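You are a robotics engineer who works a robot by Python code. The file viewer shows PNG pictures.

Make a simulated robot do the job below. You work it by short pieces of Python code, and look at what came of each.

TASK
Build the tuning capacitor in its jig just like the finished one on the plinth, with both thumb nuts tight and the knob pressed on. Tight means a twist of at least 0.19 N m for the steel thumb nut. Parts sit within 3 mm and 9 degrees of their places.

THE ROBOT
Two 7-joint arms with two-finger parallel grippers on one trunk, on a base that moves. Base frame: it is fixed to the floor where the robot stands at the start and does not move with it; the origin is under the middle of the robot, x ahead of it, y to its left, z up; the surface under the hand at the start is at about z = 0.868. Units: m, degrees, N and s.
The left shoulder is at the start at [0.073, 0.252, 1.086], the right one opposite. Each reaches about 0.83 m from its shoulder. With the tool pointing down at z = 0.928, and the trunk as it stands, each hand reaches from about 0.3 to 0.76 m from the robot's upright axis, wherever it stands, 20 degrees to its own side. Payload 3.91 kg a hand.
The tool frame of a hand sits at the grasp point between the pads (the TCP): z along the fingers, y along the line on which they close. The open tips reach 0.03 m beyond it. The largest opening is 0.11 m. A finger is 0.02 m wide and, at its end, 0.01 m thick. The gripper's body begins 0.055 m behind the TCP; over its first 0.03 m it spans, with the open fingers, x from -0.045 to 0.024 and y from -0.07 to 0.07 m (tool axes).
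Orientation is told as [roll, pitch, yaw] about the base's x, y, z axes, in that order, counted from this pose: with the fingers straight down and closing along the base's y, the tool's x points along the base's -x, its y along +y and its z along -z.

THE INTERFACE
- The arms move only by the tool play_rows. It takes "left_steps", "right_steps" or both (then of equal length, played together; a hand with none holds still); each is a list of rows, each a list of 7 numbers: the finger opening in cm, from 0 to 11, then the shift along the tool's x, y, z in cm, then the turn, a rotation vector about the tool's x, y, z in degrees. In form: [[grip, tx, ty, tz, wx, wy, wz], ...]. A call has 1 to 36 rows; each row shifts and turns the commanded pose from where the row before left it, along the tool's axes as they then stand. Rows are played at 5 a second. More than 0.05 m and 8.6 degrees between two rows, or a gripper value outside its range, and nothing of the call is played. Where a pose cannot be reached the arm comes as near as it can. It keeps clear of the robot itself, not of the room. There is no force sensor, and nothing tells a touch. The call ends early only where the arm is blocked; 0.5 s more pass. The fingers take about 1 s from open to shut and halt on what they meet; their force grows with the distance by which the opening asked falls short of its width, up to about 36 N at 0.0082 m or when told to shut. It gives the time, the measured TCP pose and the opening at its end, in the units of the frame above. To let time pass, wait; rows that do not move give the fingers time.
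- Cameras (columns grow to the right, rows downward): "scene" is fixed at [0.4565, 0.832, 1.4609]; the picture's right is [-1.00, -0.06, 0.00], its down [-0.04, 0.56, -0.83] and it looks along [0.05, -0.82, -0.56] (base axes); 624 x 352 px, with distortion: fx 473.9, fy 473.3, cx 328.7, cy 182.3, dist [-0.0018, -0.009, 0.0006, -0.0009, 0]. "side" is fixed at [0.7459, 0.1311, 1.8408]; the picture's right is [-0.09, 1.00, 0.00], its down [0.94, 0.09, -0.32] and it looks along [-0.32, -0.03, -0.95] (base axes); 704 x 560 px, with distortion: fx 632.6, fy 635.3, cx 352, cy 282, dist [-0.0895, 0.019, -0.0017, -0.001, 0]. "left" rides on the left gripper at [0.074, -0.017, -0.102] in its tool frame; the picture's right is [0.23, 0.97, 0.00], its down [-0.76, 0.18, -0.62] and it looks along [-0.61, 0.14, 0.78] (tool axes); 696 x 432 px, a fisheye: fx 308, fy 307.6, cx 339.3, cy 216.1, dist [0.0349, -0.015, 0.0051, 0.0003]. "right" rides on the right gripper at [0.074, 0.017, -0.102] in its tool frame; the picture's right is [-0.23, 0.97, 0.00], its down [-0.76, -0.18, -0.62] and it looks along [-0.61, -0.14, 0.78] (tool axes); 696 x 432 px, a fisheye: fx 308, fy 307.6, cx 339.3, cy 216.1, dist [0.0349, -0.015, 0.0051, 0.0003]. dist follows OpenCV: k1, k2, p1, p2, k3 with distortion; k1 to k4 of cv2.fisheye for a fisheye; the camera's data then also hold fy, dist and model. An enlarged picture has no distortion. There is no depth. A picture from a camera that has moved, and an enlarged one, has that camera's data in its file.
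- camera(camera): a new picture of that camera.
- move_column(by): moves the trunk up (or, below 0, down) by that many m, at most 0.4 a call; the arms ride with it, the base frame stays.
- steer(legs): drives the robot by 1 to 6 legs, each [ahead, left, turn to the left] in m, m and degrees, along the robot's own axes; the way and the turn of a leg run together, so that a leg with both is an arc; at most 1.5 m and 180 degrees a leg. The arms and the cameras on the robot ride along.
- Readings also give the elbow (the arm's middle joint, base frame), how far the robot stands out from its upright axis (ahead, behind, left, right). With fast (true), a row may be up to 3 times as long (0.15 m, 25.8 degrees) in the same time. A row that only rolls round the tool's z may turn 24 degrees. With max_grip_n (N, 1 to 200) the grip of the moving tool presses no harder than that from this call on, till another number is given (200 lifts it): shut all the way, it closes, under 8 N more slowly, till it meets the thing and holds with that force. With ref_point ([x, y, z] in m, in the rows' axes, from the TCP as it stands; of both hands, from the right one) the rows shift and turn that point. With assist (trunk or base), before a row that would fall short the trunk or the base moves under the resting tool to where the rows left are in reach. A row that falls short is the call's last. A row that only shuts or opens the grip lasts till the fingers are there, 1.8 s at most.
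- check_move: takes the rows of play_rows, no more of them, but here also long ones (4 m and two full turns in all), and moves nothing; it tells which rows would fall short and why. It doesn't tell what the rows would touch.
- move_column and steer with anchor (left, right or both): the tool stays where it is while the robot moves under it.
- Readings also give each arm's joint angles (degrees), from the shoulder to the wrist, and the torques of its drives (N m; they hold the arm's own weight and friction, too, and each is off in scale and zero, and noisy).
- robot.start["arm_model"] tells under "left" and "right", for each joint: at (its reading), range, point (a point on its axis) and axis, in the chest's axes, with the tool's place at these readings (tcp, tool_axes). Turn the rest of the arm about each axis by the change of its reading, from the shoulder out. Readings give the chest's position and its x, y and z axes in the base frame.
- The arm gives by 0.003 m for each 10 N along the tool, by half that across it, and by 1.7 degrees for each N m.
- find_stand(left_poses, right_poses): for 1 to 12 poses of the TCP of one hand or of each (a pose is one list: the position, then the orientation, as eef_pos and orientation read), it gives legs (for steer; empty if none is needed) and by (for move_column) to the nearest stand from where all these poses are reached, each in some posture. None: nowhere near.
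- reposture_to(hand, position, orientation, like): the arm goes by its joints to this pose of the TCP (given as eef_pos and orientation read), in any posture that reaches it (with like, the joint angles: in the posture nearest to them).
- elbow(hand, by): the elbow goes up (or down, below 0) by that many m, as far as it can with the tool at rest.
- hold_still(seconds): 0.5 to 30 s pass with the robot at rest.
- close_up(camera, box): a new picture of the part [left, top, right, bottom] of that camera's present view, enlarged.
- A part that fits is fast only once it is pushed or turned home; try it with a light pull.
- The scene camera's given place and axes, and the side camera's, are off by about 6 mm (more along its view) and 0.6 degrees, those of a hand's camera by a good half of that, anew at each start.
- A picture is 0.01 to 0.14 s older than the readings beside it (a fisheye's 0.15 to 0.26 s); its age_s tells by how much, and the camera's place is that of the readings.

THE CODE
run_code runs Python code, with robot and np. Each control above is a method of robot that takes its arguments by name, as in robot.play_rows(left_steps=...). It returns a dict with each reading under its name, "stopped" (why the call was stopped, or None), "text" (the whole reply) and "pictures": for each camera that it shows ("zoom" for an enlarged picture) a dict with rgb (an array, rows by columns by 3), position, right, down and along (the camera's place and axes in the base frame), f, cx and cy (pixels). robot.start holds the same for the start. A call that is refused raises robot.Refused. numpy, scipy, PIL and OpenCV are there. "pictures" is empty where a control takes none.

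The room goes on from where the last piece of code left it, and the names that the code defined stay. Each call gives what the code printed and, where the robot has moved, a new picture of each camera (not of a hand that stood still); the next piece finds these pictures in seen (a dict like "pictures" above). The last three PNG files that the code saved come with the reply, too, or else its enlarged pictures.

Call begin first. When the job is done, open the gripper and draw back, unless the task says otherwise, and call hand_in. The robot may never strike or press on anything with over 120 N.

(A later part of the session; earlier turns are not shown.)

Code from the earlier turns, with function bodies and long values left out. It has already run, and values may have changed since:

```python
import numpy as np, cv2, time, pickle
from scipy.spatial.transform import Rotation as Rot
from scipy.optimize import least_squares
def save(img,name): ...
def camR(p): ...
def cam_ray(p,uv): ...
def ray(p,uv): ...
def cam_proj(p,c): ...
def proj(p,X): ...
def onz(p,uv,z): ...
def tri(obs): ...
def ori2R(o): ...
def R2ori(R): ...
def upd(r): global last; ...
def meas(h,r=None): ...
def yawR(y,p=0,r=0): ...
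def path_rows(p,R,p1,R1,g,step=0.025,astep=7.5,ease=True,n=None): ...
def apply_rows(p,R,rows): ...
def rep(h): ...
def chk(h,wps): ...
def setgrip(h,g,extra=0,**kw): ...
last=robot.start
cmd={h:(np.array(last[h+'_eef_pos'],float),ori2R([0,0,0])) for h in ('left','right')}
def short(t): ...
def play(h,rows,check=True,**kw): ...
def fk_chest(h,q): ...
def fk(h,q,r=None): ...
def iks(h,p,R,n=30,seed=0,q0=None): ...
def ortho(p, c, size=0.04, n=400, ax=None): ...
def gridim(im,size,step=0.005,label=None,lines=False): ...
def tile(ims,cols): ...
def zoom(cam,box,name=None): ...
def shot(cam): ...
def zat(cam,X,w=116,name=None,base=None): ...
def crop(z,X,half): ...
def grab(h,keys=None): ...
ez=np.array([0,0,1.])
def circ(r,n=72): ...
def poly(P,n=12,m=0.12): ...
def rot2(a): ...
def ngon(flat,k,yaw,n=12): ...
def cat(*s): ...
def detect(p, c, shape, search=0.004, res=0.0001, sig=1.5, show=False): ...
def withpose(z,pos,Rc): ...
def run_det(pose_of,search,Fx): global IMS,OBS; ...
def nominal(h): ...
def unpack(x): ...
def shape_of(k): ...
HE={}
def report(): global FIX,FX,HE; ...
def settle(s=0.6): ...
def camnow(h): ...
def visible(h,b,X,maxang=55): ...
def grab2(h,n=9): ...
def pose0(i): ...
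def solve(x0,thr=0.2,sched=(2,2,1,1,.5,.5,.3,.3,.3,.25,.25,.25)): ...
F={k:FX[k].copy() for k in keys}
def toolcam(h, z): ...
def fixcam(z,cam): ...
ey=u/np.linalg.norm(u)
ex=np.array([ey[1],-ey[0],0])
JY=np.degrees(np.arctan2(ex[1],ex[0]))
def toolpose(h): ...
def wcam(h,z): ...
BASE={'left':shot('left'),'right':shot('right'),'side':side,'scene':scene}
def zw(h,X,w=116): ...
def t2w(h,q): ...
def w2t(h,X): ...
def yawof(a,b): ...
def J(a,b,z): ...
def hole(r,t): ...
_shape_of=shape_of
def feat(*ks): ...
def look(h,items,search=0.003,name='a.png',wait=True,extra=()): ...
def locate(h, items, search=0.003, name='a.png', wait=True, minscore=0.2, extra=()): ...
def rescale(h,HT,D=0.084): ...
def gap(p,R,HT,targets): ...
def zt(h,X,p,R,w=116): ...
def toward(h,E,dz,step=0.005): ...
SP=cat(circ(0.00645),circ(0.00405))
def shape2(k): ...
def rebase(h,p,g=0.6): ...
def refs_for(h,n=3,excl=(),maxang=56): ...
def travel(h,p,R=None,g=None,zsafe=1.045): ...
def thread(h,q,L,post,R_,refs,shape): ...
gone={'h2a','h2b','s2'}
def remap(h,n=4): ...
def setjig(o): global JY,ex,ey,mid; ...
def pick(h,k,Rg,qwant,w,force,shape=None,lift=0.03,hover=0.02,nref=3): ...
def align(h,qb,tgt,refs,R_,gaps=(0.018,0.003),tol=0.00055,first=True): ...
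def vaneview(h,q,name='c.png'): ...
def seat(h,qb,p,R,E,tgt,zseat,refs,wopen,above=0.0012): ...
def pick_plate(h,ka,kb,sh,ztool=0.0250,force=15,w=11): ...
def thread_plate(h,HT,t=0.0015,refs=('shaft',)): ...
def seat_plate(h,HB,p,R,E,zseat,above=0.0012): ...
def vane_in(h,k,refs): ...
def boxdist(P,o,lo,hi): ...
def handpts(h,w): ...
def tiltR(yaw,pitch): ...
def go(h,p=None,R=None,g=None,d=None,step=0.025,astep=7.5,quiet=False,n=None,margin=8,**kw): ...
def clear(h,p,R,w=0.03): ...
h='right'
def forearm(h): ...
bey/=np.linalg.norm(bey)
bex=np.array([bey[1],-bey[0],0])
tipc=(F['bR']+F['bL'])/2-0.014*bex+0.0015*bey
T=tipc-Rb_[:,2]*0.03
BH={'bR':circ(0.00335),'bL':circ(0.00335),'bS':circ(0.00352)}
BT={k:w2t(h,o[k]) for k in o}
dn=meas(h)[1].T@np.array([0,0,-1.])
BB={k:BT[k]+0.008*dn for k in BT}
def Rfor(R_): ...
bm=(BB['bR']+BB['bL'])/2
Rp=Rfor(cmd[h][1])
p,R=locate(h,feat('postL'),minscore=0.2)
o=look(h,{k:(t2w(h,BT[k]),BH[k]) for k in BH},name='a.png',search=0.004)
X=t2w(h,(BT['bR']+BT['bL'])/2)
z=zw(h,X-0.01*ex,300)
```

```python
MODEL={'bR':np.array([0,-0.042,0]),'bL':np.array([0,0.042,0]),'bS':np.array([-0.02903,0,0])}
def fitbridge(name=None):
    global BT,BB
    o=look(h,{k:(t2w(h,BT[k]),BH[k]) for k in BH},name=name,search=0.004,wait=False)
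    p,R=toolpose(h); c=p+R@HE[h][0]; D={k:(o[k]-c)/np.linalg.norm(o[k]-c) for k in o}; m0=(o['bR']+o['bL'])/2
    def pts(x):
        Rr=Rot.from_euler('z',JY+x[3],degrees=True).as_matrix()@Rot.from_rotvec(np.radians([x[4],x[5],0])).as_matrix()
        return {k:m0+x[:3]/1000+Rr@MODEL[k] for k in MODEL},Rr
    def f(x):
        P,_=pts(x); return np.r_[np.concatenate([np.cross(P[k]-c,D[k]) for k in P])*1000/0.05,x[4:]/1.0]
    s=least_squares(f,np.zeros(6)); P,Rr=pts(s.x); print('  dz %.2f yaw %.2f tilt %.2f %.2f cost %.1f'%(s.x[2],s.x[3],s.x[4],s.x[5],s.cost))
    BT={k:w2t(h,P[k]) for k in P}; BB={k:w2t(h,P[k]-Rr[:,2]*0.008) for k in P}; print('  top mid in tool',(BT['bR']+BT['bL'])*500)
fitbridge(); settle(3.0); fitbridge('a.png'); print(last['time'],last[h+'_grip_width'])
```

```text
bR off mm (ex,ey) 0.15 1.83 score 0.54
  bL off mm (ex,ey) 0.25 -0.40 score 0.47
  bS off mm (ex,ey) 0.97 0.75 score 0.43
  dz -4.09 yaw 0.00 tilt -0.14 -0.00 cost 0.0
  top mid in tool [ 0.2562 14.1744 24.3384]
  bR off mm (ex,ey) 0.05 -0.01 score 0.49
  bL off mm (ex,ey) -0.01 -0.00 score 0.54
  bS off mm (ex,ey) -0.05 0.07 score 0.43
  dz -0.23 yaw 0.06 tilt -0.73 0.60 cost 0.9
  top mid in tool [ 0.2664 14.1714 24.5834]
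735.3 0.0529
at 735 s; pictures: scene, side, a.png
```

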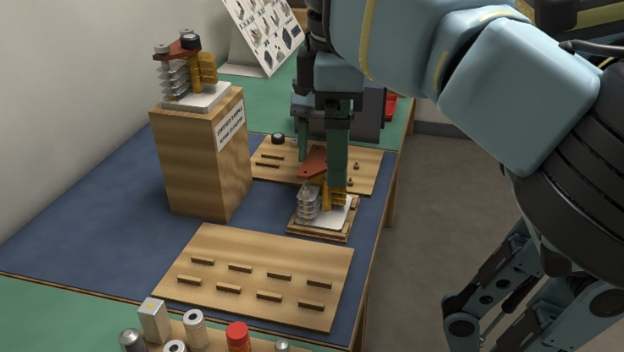

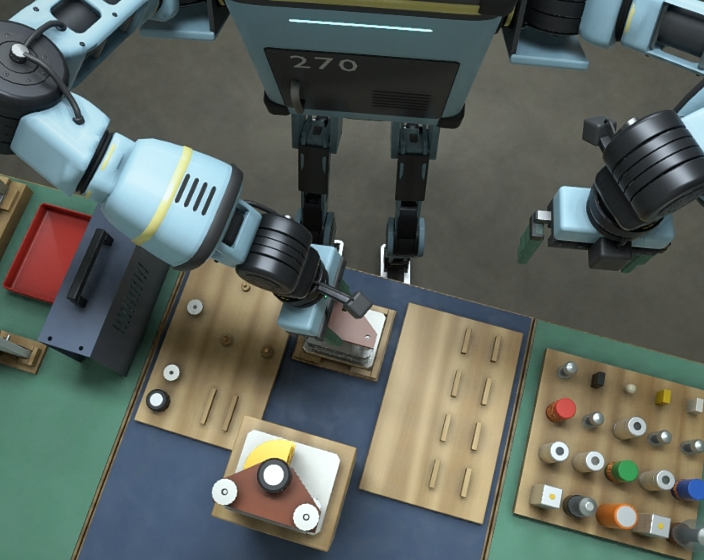

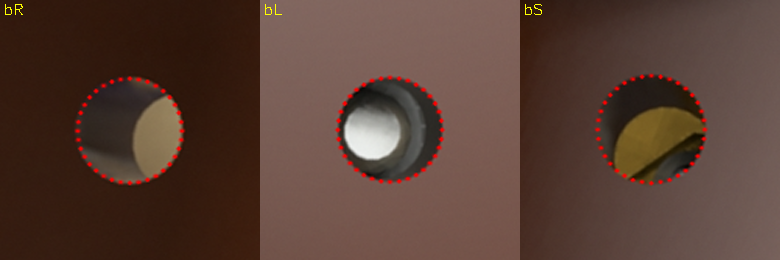

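```python
def fitbridge(name=None):
    global BT,BB
    o=look(h,{k:(t2w(h,BT[k]),BH[k]) for k in BH},name=name,search=0.004,wait=False)
    p,R=toolpose(h); c=p+R@HE[h][0]; D={k:(o[k]-c)/np.linalg.norm(o[k]-c) for k in o}; m0=(o['bR']+o['bL'])/2
    def pts(x):
        Rr=Rot.from_euler('z',JY+x[3],degrees=True).as_matrix()
        return {k:m0+x[:3]/1000+Rr@MODEL[k] for k in MODEL},Rr
    def f(x):
        P,_=pts(x); return np.concatenate([np.cross(P[k]-c,D[k]) for k in P])*1000/0.05
    s=least_squares(f,np.zeros(4)); P,Rr=pts(s.x); print('  dz %.2f yaw %.2f cost %.1f'%(s.x[2],s.x[3],s.cost))
    BT={k:w2t(h,P[k]) for k in P}; BB={k:w2t(h,P[k]-Rr[:,2]*0.008) for k in P}; print('  top mid in tool',(BT['bR']+BT['bL'])*500)
fitbridge()
TG=[F['postR'],F['postL'],F['shaftTop']]; HB=[BB['bR'],BB['bL'],BB['bS']]
p,R=locate(h,feat('postL'),minscore=0.2,wait=False); E=gap(p,R,HB,TG)
toward(h,np.array(E)*0.7,np.mean(E,0)[2]+0.0025,0.003)
for it in range(3):
    p,R=locate(h,feat('postL'),minscore=0.2); E=gap(p,R,HB,TG)
    if np.hypot(*np.mean(E,0)[:2])<0.0004 or it==2: break
    toward(h,np.array(E)*0.6,-0.0002)
toward(h,np.array(E)*0.5,-0.007,0.0015)
p,R=locate(h,feat('postL'),minscore=0.2); E=gap(p,R,HB,TG)
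o=look(h,{k:(t2w(h,BT[k]),BH[k]) for k in BH},name='b.png',wait=False)
save(zw(h,t2w(h,BT['bS']),300)['rgb'],'c.png')
```

```text
bR off mm (ex,ey) 0.02 -0.01 score 0.50
  bL off mm (ex,ey) 0.01 -0.02 score 0.54
  bS off mm (ex,ey) -0.02 0.02 score 0.43
  dz 0.34 yaw 0.01 cost 2.3
  top mid in tool [ 0.3174 14.1838 24.2369]
  true-cmd (ex,ey,z) 0.17 -0.30 -0.24 | res {'postL': 0.03}
  target-part (ex,ey,z): [array([-0.12,  0.32, -7.76]), array([-0.11,  0.32, -7.78]), array([-0.14,  0.36, -7.74])]
  true-cmd (ex,ey,z) 0.33 -0.44 -0.25 | res {'postL': 0.03}
  target-part (ex,ey,z): [array([-0.2 ,  0.22, -2.48]), array([-0.2 ,  0.22, -2.51]), array([-0.22,  0.26, -2.46])]
  true-cmd (ex,ey,z) 0.31 -0.26 -0.39 | res {'postL': 0.0}
  target-part (ex,ey,z): [array([-0.08, -0.08,  4.65]), array([-0.07, -0.08,  4.63]), array([-0.09, -0.03,  4.67])]
  bR off mm (ex,ey) 0.03 -0.08 score 0.34
  bL off mm (ex,ey) -0.01 -0.03 score 0.57
  bS off mm (ex,ey) -0.01 0.07 score 0.48
at 739 s; pictures: scene, right, side, a.png, b.png, c.png
```

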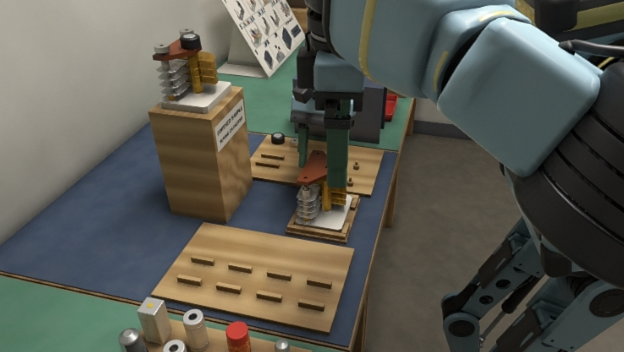

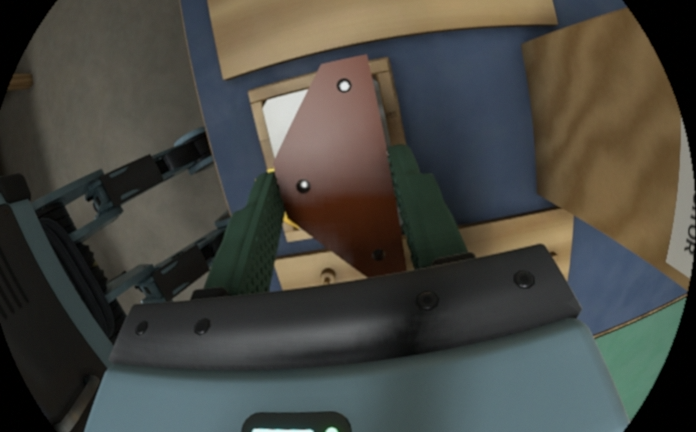

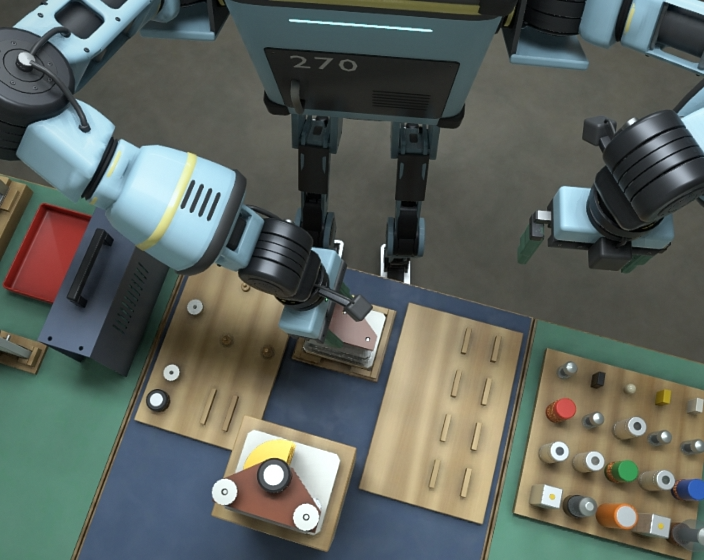

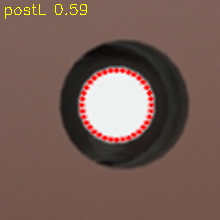

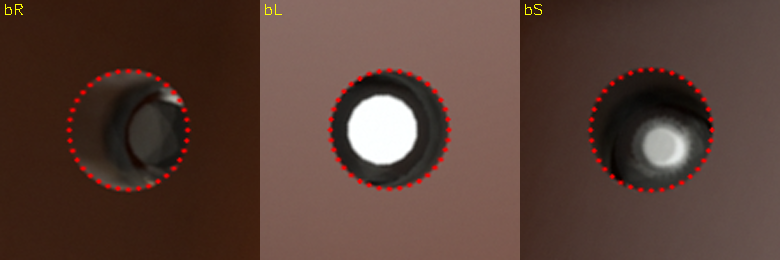

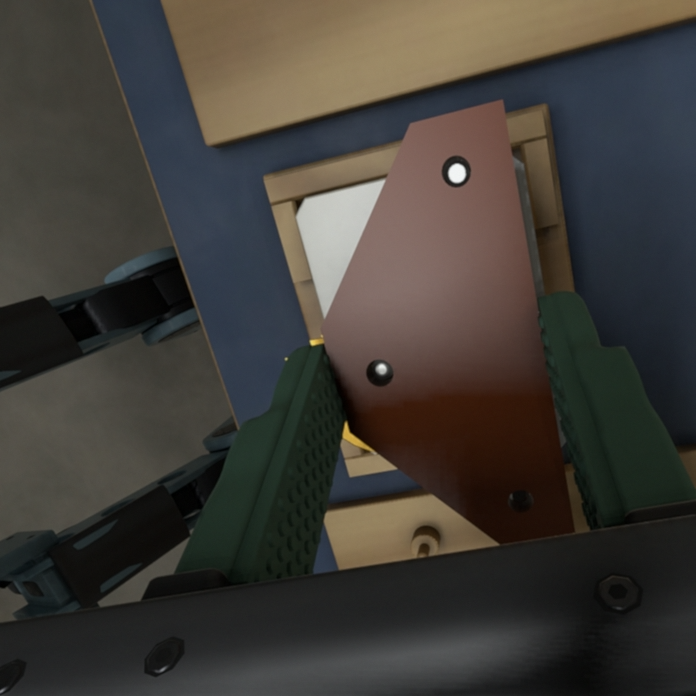

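```python
toward(h,np.array(E)*0.5,-0.0140,0.002)
p,R=locate(h,feat('postL','shaft','postR'),minscore=0.2); E=gap(p,R,HB,TG)
o=look(h,{k:(t2w(h,BT[k]),BH[k]) for k in BH},name=None,wait=False)
save(zw(h,t2w(h,BT['bS']),300)['rgb'],'b.png')
setgrip(h,6.8,extra=1)
go(h,d=(0,0,0.06),step=0.01)
p,R=locate(h,feat('postL','shaft','postR'),minscore=0.2); rebase(h,p)
save(gridim(ortho(zt(h,J(-0.015,0,0.965),p,R,260),J(-0.015,0,0.965),0.13,910,(ey,ex)),0.13,0.01),'c.png')
```

```text
true-cmd (ex,ey,z) 0.50 -0.72 0.41 | res {'postL': 0.2, 'shaft': 0.33, 'postR': 0.19}
  target-part (ex,ey,z): [array([-0.21,  0.41, 17.87]), array([-0.21,  0.41, 17.83]), array([-0.23,  0.45, 17.87])]
  bR off mm (ex,ey) 0.14 -0.03 score 0.35
  bL off mm (ex,ey) -0.36 0.35 score 0.36
  bS off mm (ex,ey) 0.02 0.12 score 0.24
right width 0.0682
right pos [0.5128 0.0825 1.0493] ori [  -0.2   20.  -100.5] err mm [ 0.6 -0.6  0.4] w 0.0682 t 744.4
  true-cmd (ex,ey,z) 0.58 -0.43 0.34 | res {'postL': 0.1, 'shaft': 0.29, 'postR': 0.2}
at 745 s; pictures: scene, right, side, b.png, a.png, c.png
```

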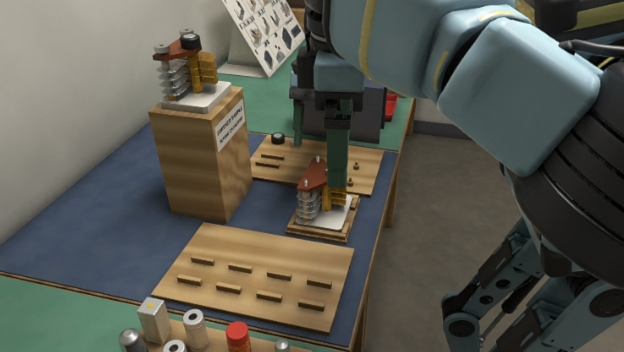

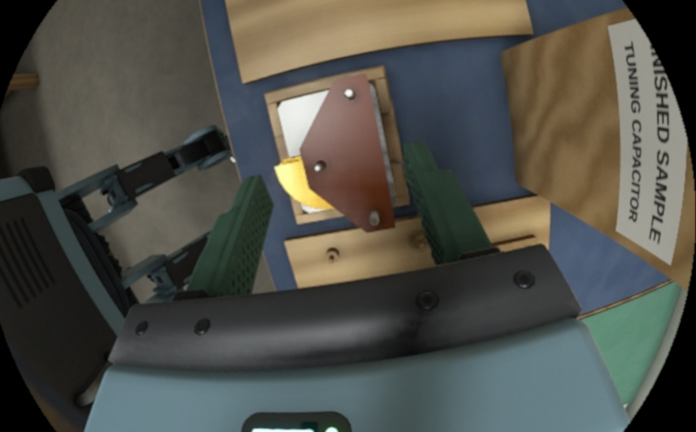

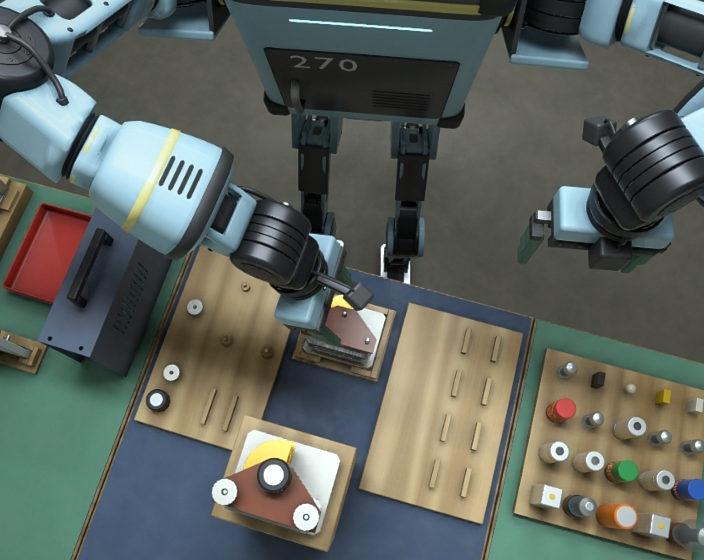

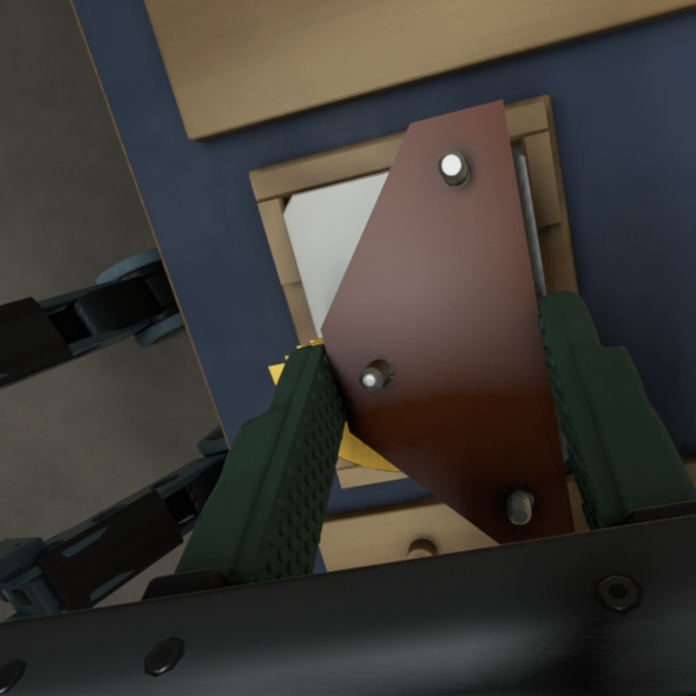

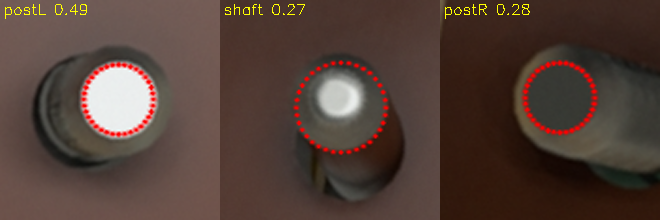

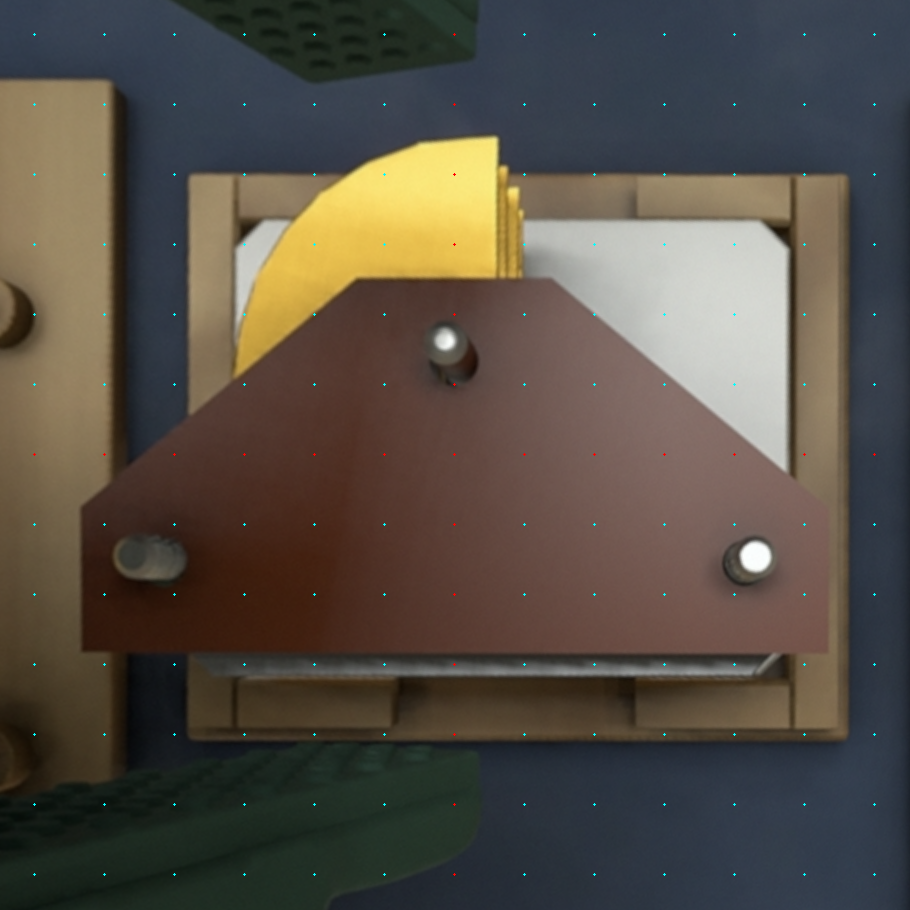

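```python
go('right',(0.50,-0.08,1.08),yawR(-95),quiet=True)
for yw,pt,dist in((-50,-50,0.19),(-60,-50,0.19),(-40,-50,0.19),(-50,-45,0.2)):
    Ro=tiltR(yw,pt); dirh=np.array([np.cos(np.radians(yw)),np.sin(np.radians(yw)),0]); To=J(0,0,0.995)-dirh*dist
    print(yw,pt,To); chk('left',[(To+[0,0,0.08],Ro),(To,Ro)])
```

```text
-50 -50 [0.4057 0.2342 0.995 ]
left hand would fall short: row 1, 2 (row 1: joint 4 at its end (1 is at the shoulder); short by 0.085 m and 31.0 degrees; no clear posture reaches the last pose from here; it does with the base -0.071 m ahead and 0.071 to the left; it does with the tool turned by [-6.0, 7.0, -11.0] degrees about the base axes; with assist the robot looks for a place from which the rows are in reach)
-60 -50 [0.4329 0.2532 0.995 ]
left hand would fall short: row 1, 2 (row 1: joint 4 at its end (1 is at the shoulder); short by 0.045 m and 20.0 degrees; another posture of the arm reaches the last pose; with assist the robot looks for a place from which the rows are in reach)
-40 -50 [0.3823 0.2108 0.995 ]
left hand would fall short: row 1, 2 (row 1: joint 4 at its end (1 is at the shoulder); short by 0.112 m and 33.0 degrees; no clear posture reaches the last pose from here; it does with the base -0.071 m ahead and 0.071 to the left; it does with the tool turned by [-15.0, 12.0, -23.0] degrees about the base axes; with assist the robot looks for a place from which the rows are in reach)
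-50 -45 [0.3993 0.2419 0.995 ]
left hand would fall short: row 1, 2 (row 1: joint 4 at its end (1 is at the shoulder); short by 0.082 m and 29.0 degrees; no clear posture reaches the last pose from here; it does with the base -0.071 m ahead and 0.071 to the left; it does with the tool turned by [-7.0, 8.0, -11.0] degrees about the base axes; with assist the robot looks for a place from which the rows are in reach)
at 747 s; pictures: scene, right, side
```

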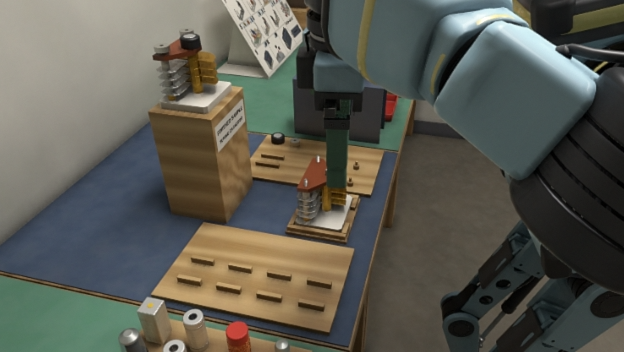

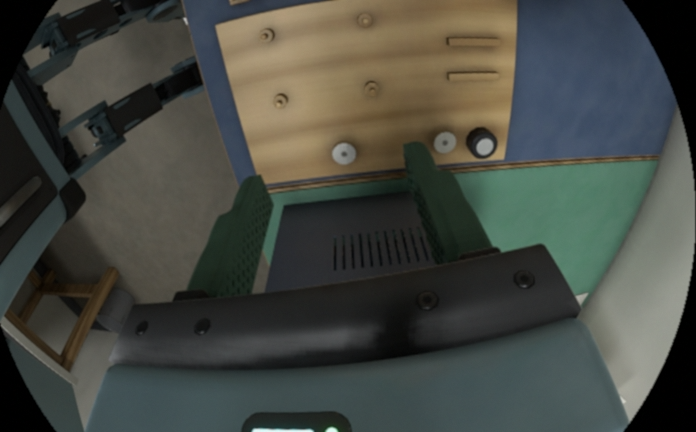

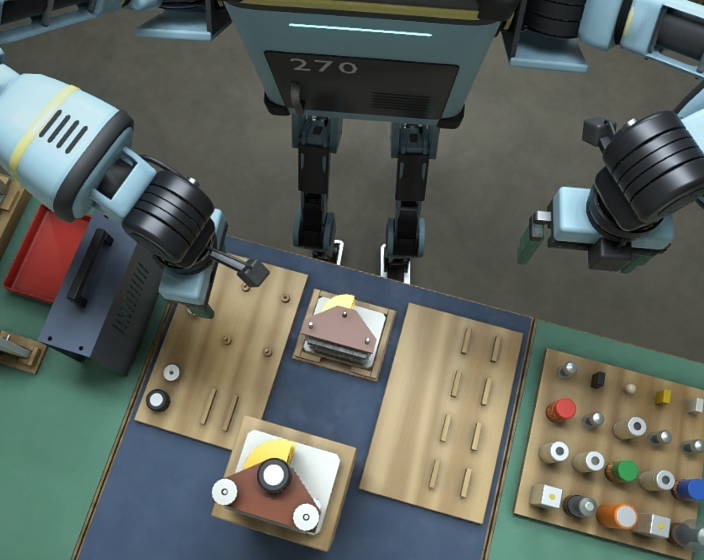

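```python
for yw,pt,To in((-45,-50,(0.53,0.27,0.995)),(-55,-50,(0.51,0.27,0.995)),(-70,-50,(0.49,0.28,0.995)),(-80,-50,(0.50,0.28,0.995)),(-45,-45,(0.52,0.27,0.995))):
    Ro=tiltR(yw,pt); To=np.array(To); t,Rm=HE['left']; b=withpose(BASE['left'],To+Ro@t,Ro@Rm)
    print(yw,pt,To,'cam',b['position'],proj(b,[F['postR'],F['postL'],J(0,0,0.89)]).round()); chk('left',[(To+[0,0,0.08],Ro),(To,Ro)])
```

```text
-45 -50 [0.53  0.27  0.995] cam [0.4238 0.3437 1.0033] [[154. 165.]
 [208. 168.]
 [202.  74.]]
every row is in reach
-55 -50 [0.51  0.27  0.995] cam [0.4182 0.361  1.0033] [[208. 178.]
 [257. 180.]
 [249.  93.]]
every row is in reach
-70 -50 [0.49  0.28  0.995] cam [0.4249 0.3916 1.0033] [[274. 192.]
 [314. 193.]
 [307. 115.]]
left hand would fall short: row 1, 2 (row 1: joint 7 at its end (1 is at the shoulder); short by 0.036 m and 21.0 degrees; another posture of the arm reaches the last pose; with assist the robot looks for a place from which the rows are in reach)
-80 -50 [0.5   0.28  0.995] cam [0.4553 0.4012 1.0033] [[300. 197.]
 [333. 197.]
 [329. 119.]]
left hand would fall short: row 1, 2 (row 1: joint 7 at its end (1 is at the shoulder); short by 0.052 m and 32.0 degrees; another posture of the arm reaches the last pose; with assist the robot looks for a place from which the rows are in reach)
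-45 -45 [0.52  0.27  0.995] cam [0.4147 0.3428 1.0144] [[161. 182.]
 [216. 183.]
 [210.  93.]]
every row is in reach
at 747 s; pictures: scene, side
```

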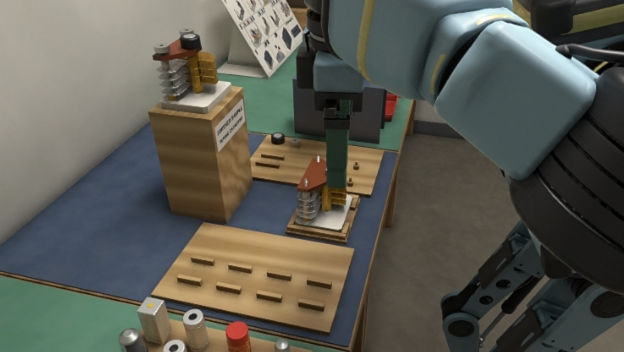

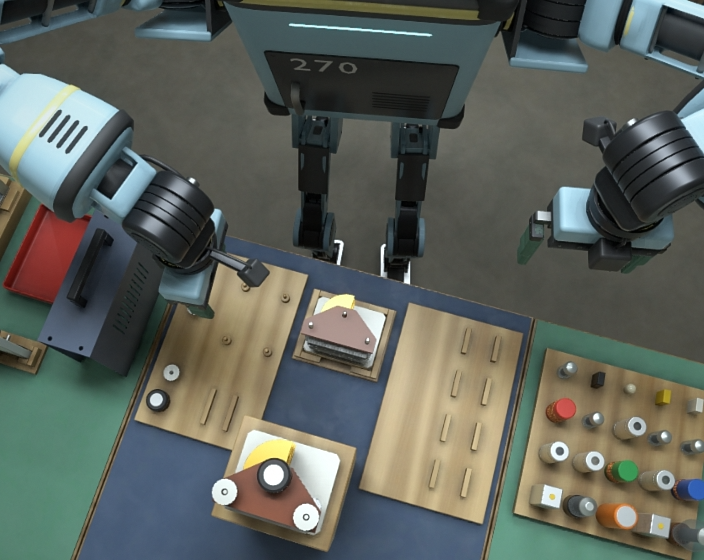

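```python
Ro=tiltR(-55,-50); To=np.array((0.51,0.27,0.995))
setgrip('left',0.5,max_grip_n=200)
go('left',To+[0,0,0.08],Ro); go('left',To,step=0.015); settle()
print(last['left_joint angles'],last['left_elbow'])
def elev(c,size,n,w,nrm=None):
    z=zw('left',c,w); d=c-z['position']; d[2]=0; d/=np.linalg.norm(d); a=np.array([d[1],-d[0],0]) if nrm is None else nrm
    return ortho(z,c,size,n,(a,-ez)),z
im,z=elev(J(0,0,0.935),0.13,1040,170,-ey); save(gridim(im,0.13,0.01,lines=True),'a.png')
im,z=elev(J(-0.01,0,0.935),0.13,1040,170); save(im,'b.png')
```

```text
left width 0.0049
left pos [0.5108 0.2699 1.0737] ori [  0.  -49.7 -55.2] err mm [ 0.8 -0.1 -1.3] w 0.0049 t 751.1
left pos [0.5104 0.2696 0.9949] ori [ -0.2 -49.8 -54.9] err mm [ 0.4 -0.4 -0.1] w 0.0049 t 753.1
[94.8, 68.7, -99.6, 129.5, -118.3, 28.7, -163.8] [0.2648, 0.6414, 1.191]
at 754 s; pictures: scene, left, side, a.png, b.png
```

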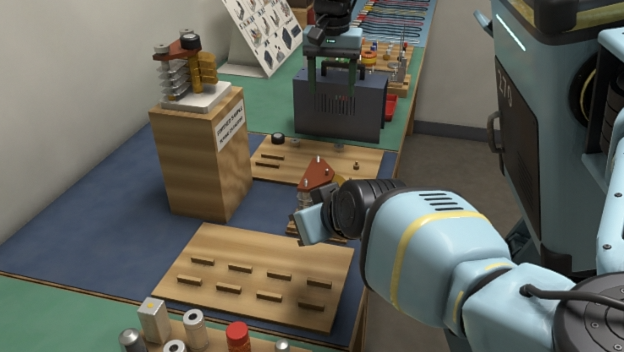

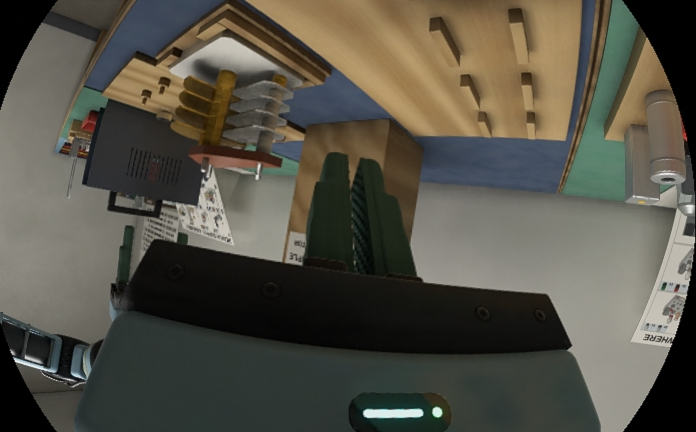

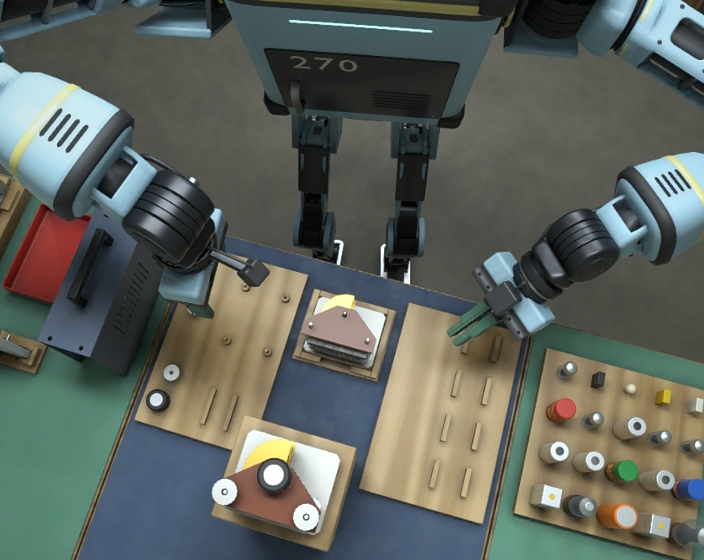

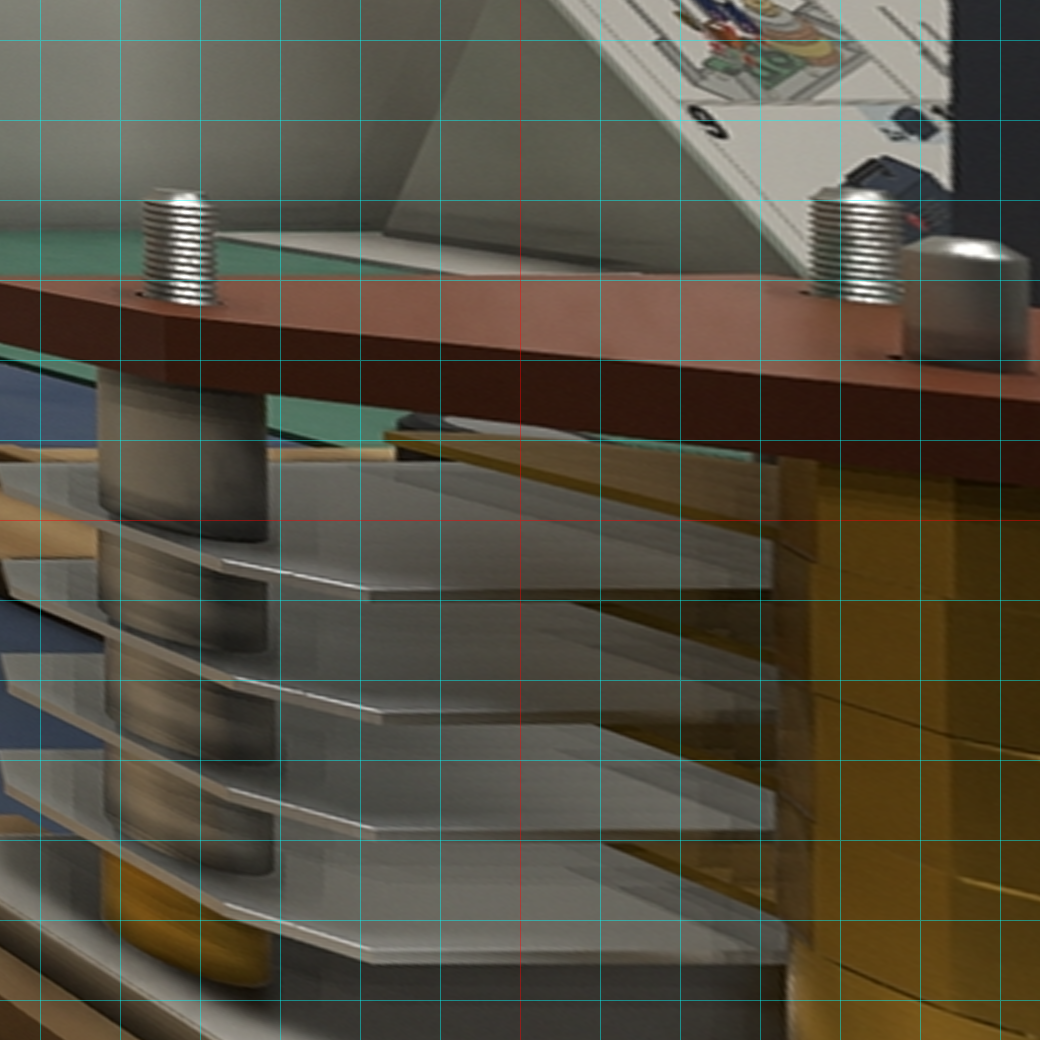

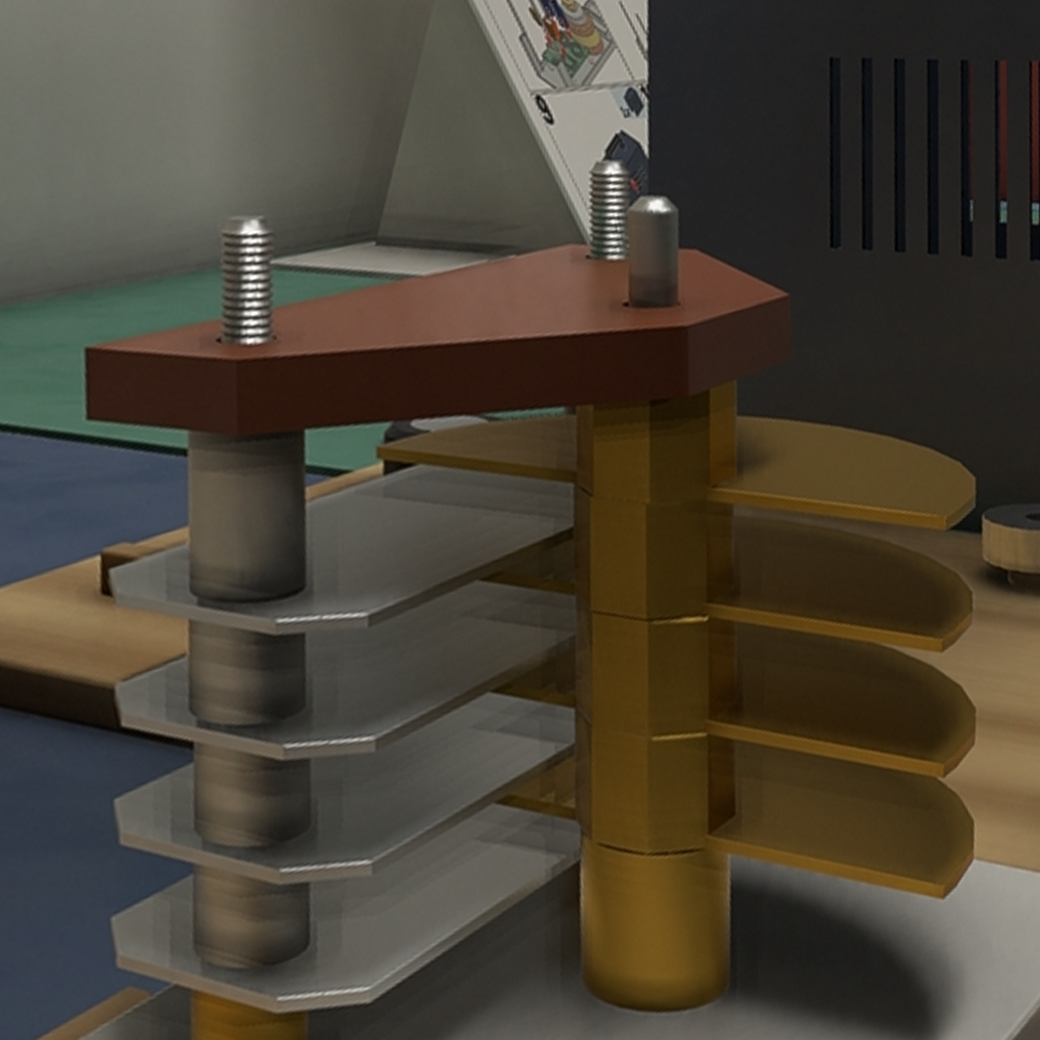

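```python
h='right'
go(h,J(0,0,1.06),yawR(-10),quiet=True); settle(); setjig(remap(h)); F['shaftTop']=F['shaft']+[0,0,0.0012]
Rg=yawR(-98); go(h,(0.49,-0.12,1.045),Rg,quiet=True)
travel(h,F['n1']+[0,0,0.07],Rg); forearm(h)
if last['right_elbow'][2]<1.27: r=upd(robot.elbow(hand='right',by=1.28-last['right_elbow'][2])); forearm(h)
NUT=circ(0.0031)
q=pick(h,'n1',Rg,(0,0,0.021),3.8,25,shape=NUT); forearm(h)
save(gridim(ortho(zw(h,t2w(h,q)),t2w(h,q),0.036,720),0.036,0.002),'c.png')
travel(h,(0.50,-0.03,1.05),Rg)
go(h,F['postR']+[0,0,0.07],yawR(-10)); print(last['right_joint angles']); print(last['text'].split('\n')[-7:])
```

```text
true-cmd (ex,ey,z) 0.26 0.09 -0.87 | res {'n1': 0.03, 'n2': 0.04}
   postR [-0.39 -0.06] 0.36
   postL [-0.42 -0.11] 0.38
   shaft [-0.27  0.07] 0.25
  jig yaw -10.575714639389906
jig yaw -10.620227577173361
  forearm clearance box 71 plinth 177 elbow [ 0.3554 -0.3948  1.2762] [121.2, 48.4, -125.1, 119.5, -92.2, 64.8, -13.8]
right width 0.0378
  true-cmd (ex,ey,z) 0.12 -0.82 0.24 | res {'knob': 0.02, 'n1': 0.02}
  true-cmd (ex,ey,z) 0.77 0.94 -0.05 | res {'knob': 0.12, 'n1': 0.14}
  in tool before grip [-0.8958 -0.8469 20.9496]
right width 0.0231
  held off mm (ex,ey) 1.09 -0.40 score 0.24
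  held [-1.3476  0.2252 20.9514] w 0.0231
  forearm clearance box 52 plinth 174 elbow [ 0.3594 -0.3993  1.2517] [115.8, 49.2, -121.6, 118.4, -95.5, 66.0, -13.5]
right pos [0.5213 0.0483 1.0452] ori [  0.    0.3 -10.1] err mm [ 0.9  0.6 -1.3] w 0.0231 t 778.3
[117.5, 19.2, -102.9, 101.0, -80.0, 79.4, -90.4]
['right_elbow: [0.4379, -0.2471, 1.2909]', "right joints allow a turn about the tool's z of: [290.0, -80.0]", 'trunk travel left (down, up): [-0.479, 0.035]', 'robot x, y, heading: [0.0893, 0.0874, 0.1]', 'stands out: [0.48, 0.28, 0.619, 0.397]', 'chest position: [0.1, 0.0895, 1.2312]', 'chest axes: [[0.9648, 0.0, -0.2629], [0.0, 1.0, 0.0], [0.2629, 0.0, 0.9648]]']
at 778 s; pictures: scene, right, side, a.png, b.png, c.png
```

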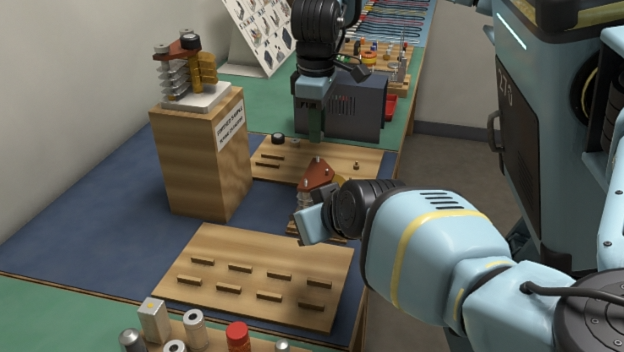

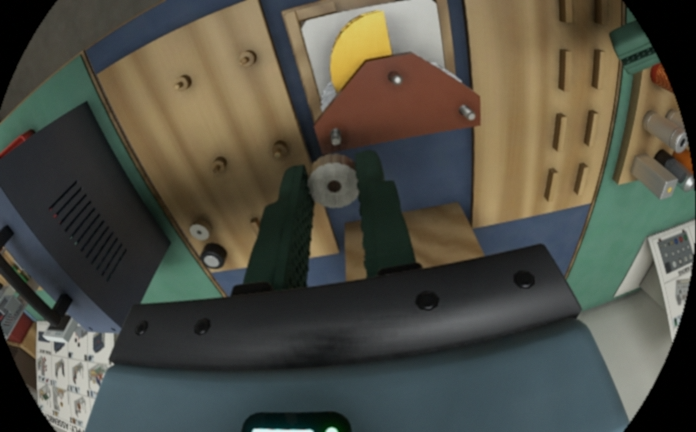

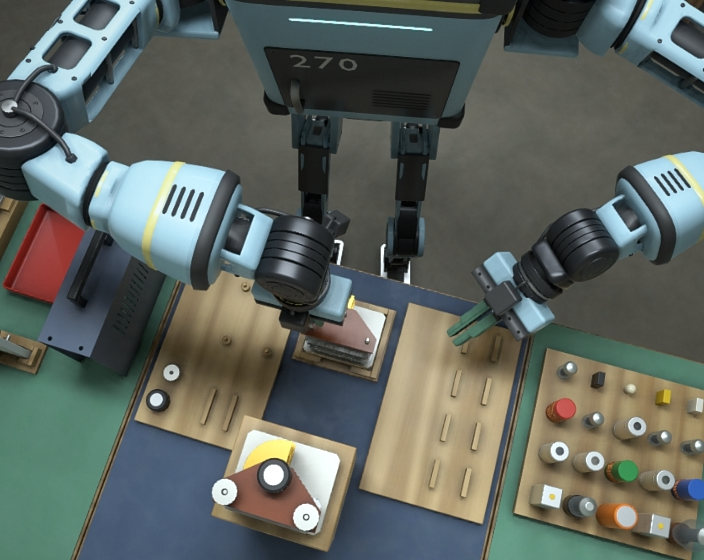

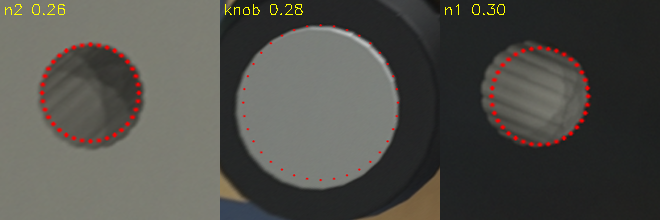

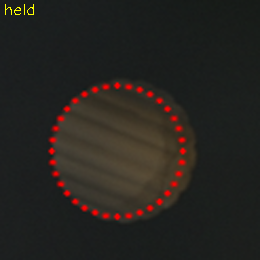

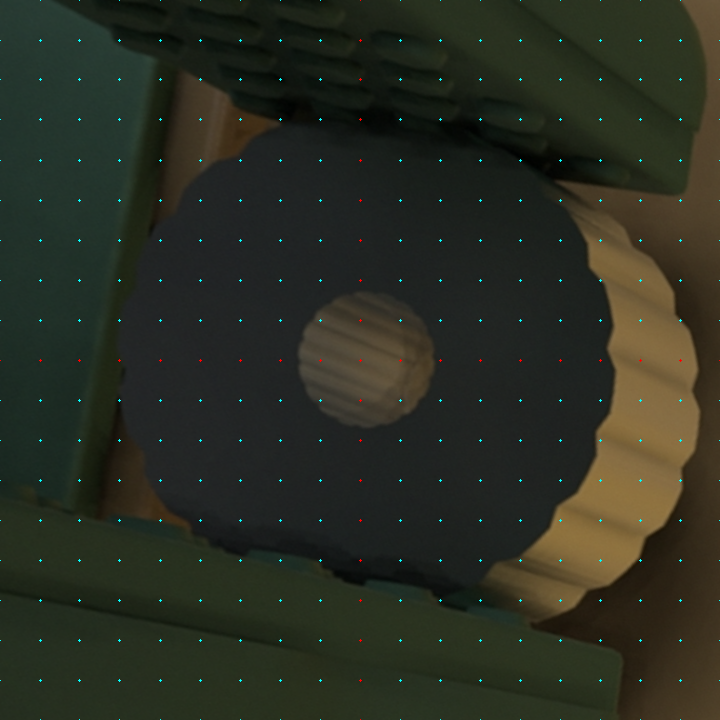

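```python
NUT=cat(circ(0.00335),circ(0.0122))
def shape2(k):
    if k[0]=='h': return hole(0.0034,0.0015)
    if k[0] in 'sl' and k!='shaft': return SP
    if k[0]=='n': return NUT
    if k=='knob': return circ(0.010)
    return _shape_of(k)
o=look(h,{'held':(t2w(h,q),NUT)},search=0.002,name=None); q=w2t(h,o['held']); print(q*1000)
Rs=yawR(52); qb=q+[0,0,0.014]
go(h,F['postR']+[0,0,0.03]-Rs@qb,Rs,astep=8); print(last['right_joint angles'])
p,R,E=align(h,qb,F['postR'],('shaft','postL'),Rs,tol=0.00045)
def side_nut(post,name='c.png',size=0.05):
    c=F[post]+[0,0,0.002]; im,z=elev(c,size,int(size*14000),116); im=gridim(im,size,0.005,lines=True)
    if name: save(im,name)
    return im
side_nut('postR'); save(zw(h,t2w(h,q),200)['rgb'],'b.png')
```

```text
held off mm (ex,ey) -0.32 -0.07 score 0.39
[-1.024   0.1571 20.9531]
right pos [0.5203 0.0472 1.0409] ori [ 0.   0.1 51.9] err mm [ 0.4  0.4 -0.5] w 0.0231 t 781.3
[115.5, 19.8, -100.7, 101.5, -82.0, 81.1, -151.8]
  true-cmd (ex,ey,z) 0.08 -0.01 -0.53 | res {'shaft': 0.19, 'postL': 0.21}
  target-part (ex,ey,z): [array([ -0.05,   0.08, -17.47])]
  true-cmd (ex,ey,z) 0.56 -0.07 -0.58 | res {'shaft': 0.22, 'postL': 0.23}
  target-part (ex,ey,z): [array([-0.43,  0.04, -2.95])]
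at 785 s; pictures: scene, right, side, a.png, c.png, b.png
```

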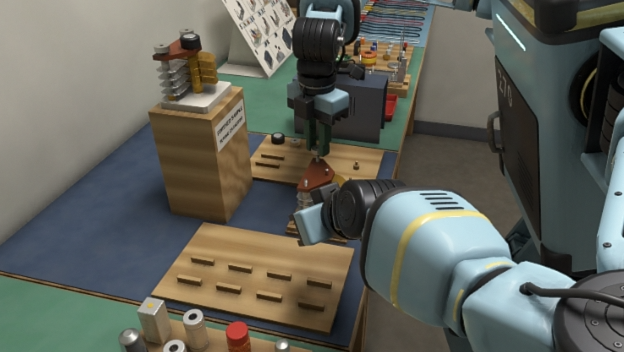

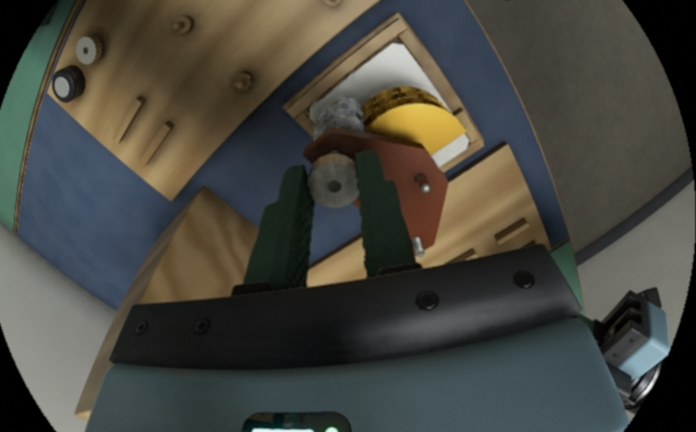

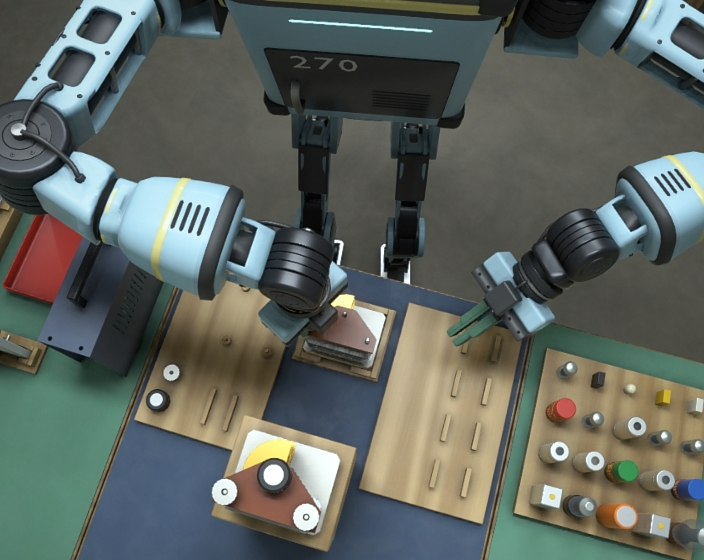

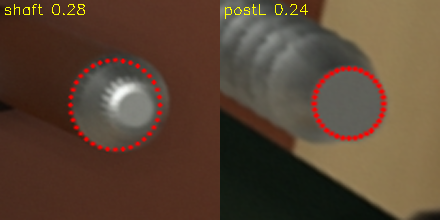

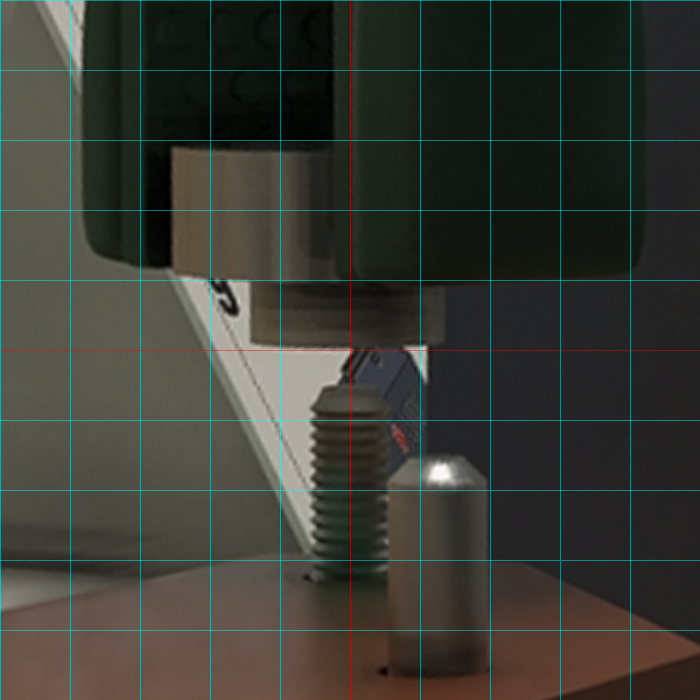

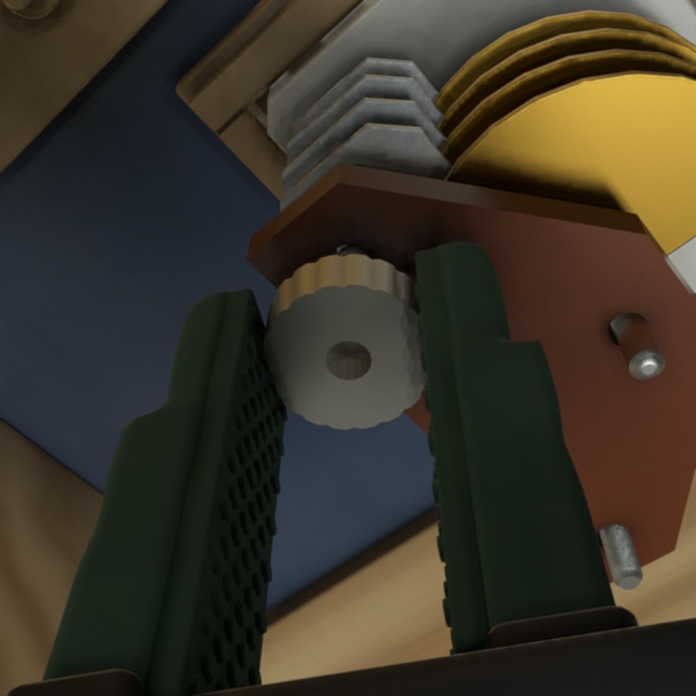

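```python
def torq(h,n=4):
    return np.mean([settle(0.5)[h+'_joint torques'] for _ in range(n)],0)
ims=[]; print('free',torq(h))
toward(h,[E[0]*0.5],-0.003,0.0015)
for i in range(4):
    t=torq(h,2); ims.append(cv2.resize(side_nut('postR',None),(480,480),interpolation=cv2.INTER_AREA)); print('cmd nut bottom vs tip %.1f'%(((cmd[h][0]+cmd[h][1]@qb)[2]-0.9765)*1000),'meas-cmd z %.1f'%((meas(h)[0]-cmd[h][0])[2]*1000),t)
    if i<3: go(h,d=(0,0,-0.0015),quiet=True)
save(tile(ims,2),'c.png')
```

```text
free [19.225  -0.7325  9.8525 -0.935   0.2325  0.0075 -0.04  ]
cmd nut bottom vs tip 0.5 meas-cmd z 0.0 [18.895 -0.52   9.56  -0.88   0.245  0.025 -0.04 ]
cmd nut bottom vs tip -1.0 meas-cmd z 0.2 [19.27  -1.28   9.725 -1.08   0.215  0.07  -0.01 ]
cmd nut bottom vs tip -2.5 meas-cmd z 0.3 [19.395 -0.65   9.96  -0.795  0.23   0.015 -0.015]
cmd nut bottom vs tip -4.0 meas-cmd z -1.1 [19.245 -0.79   9.57  -0.98   0.235  0.03   0.005]
at 793 s; pictures: scene, right, side, c.png
```

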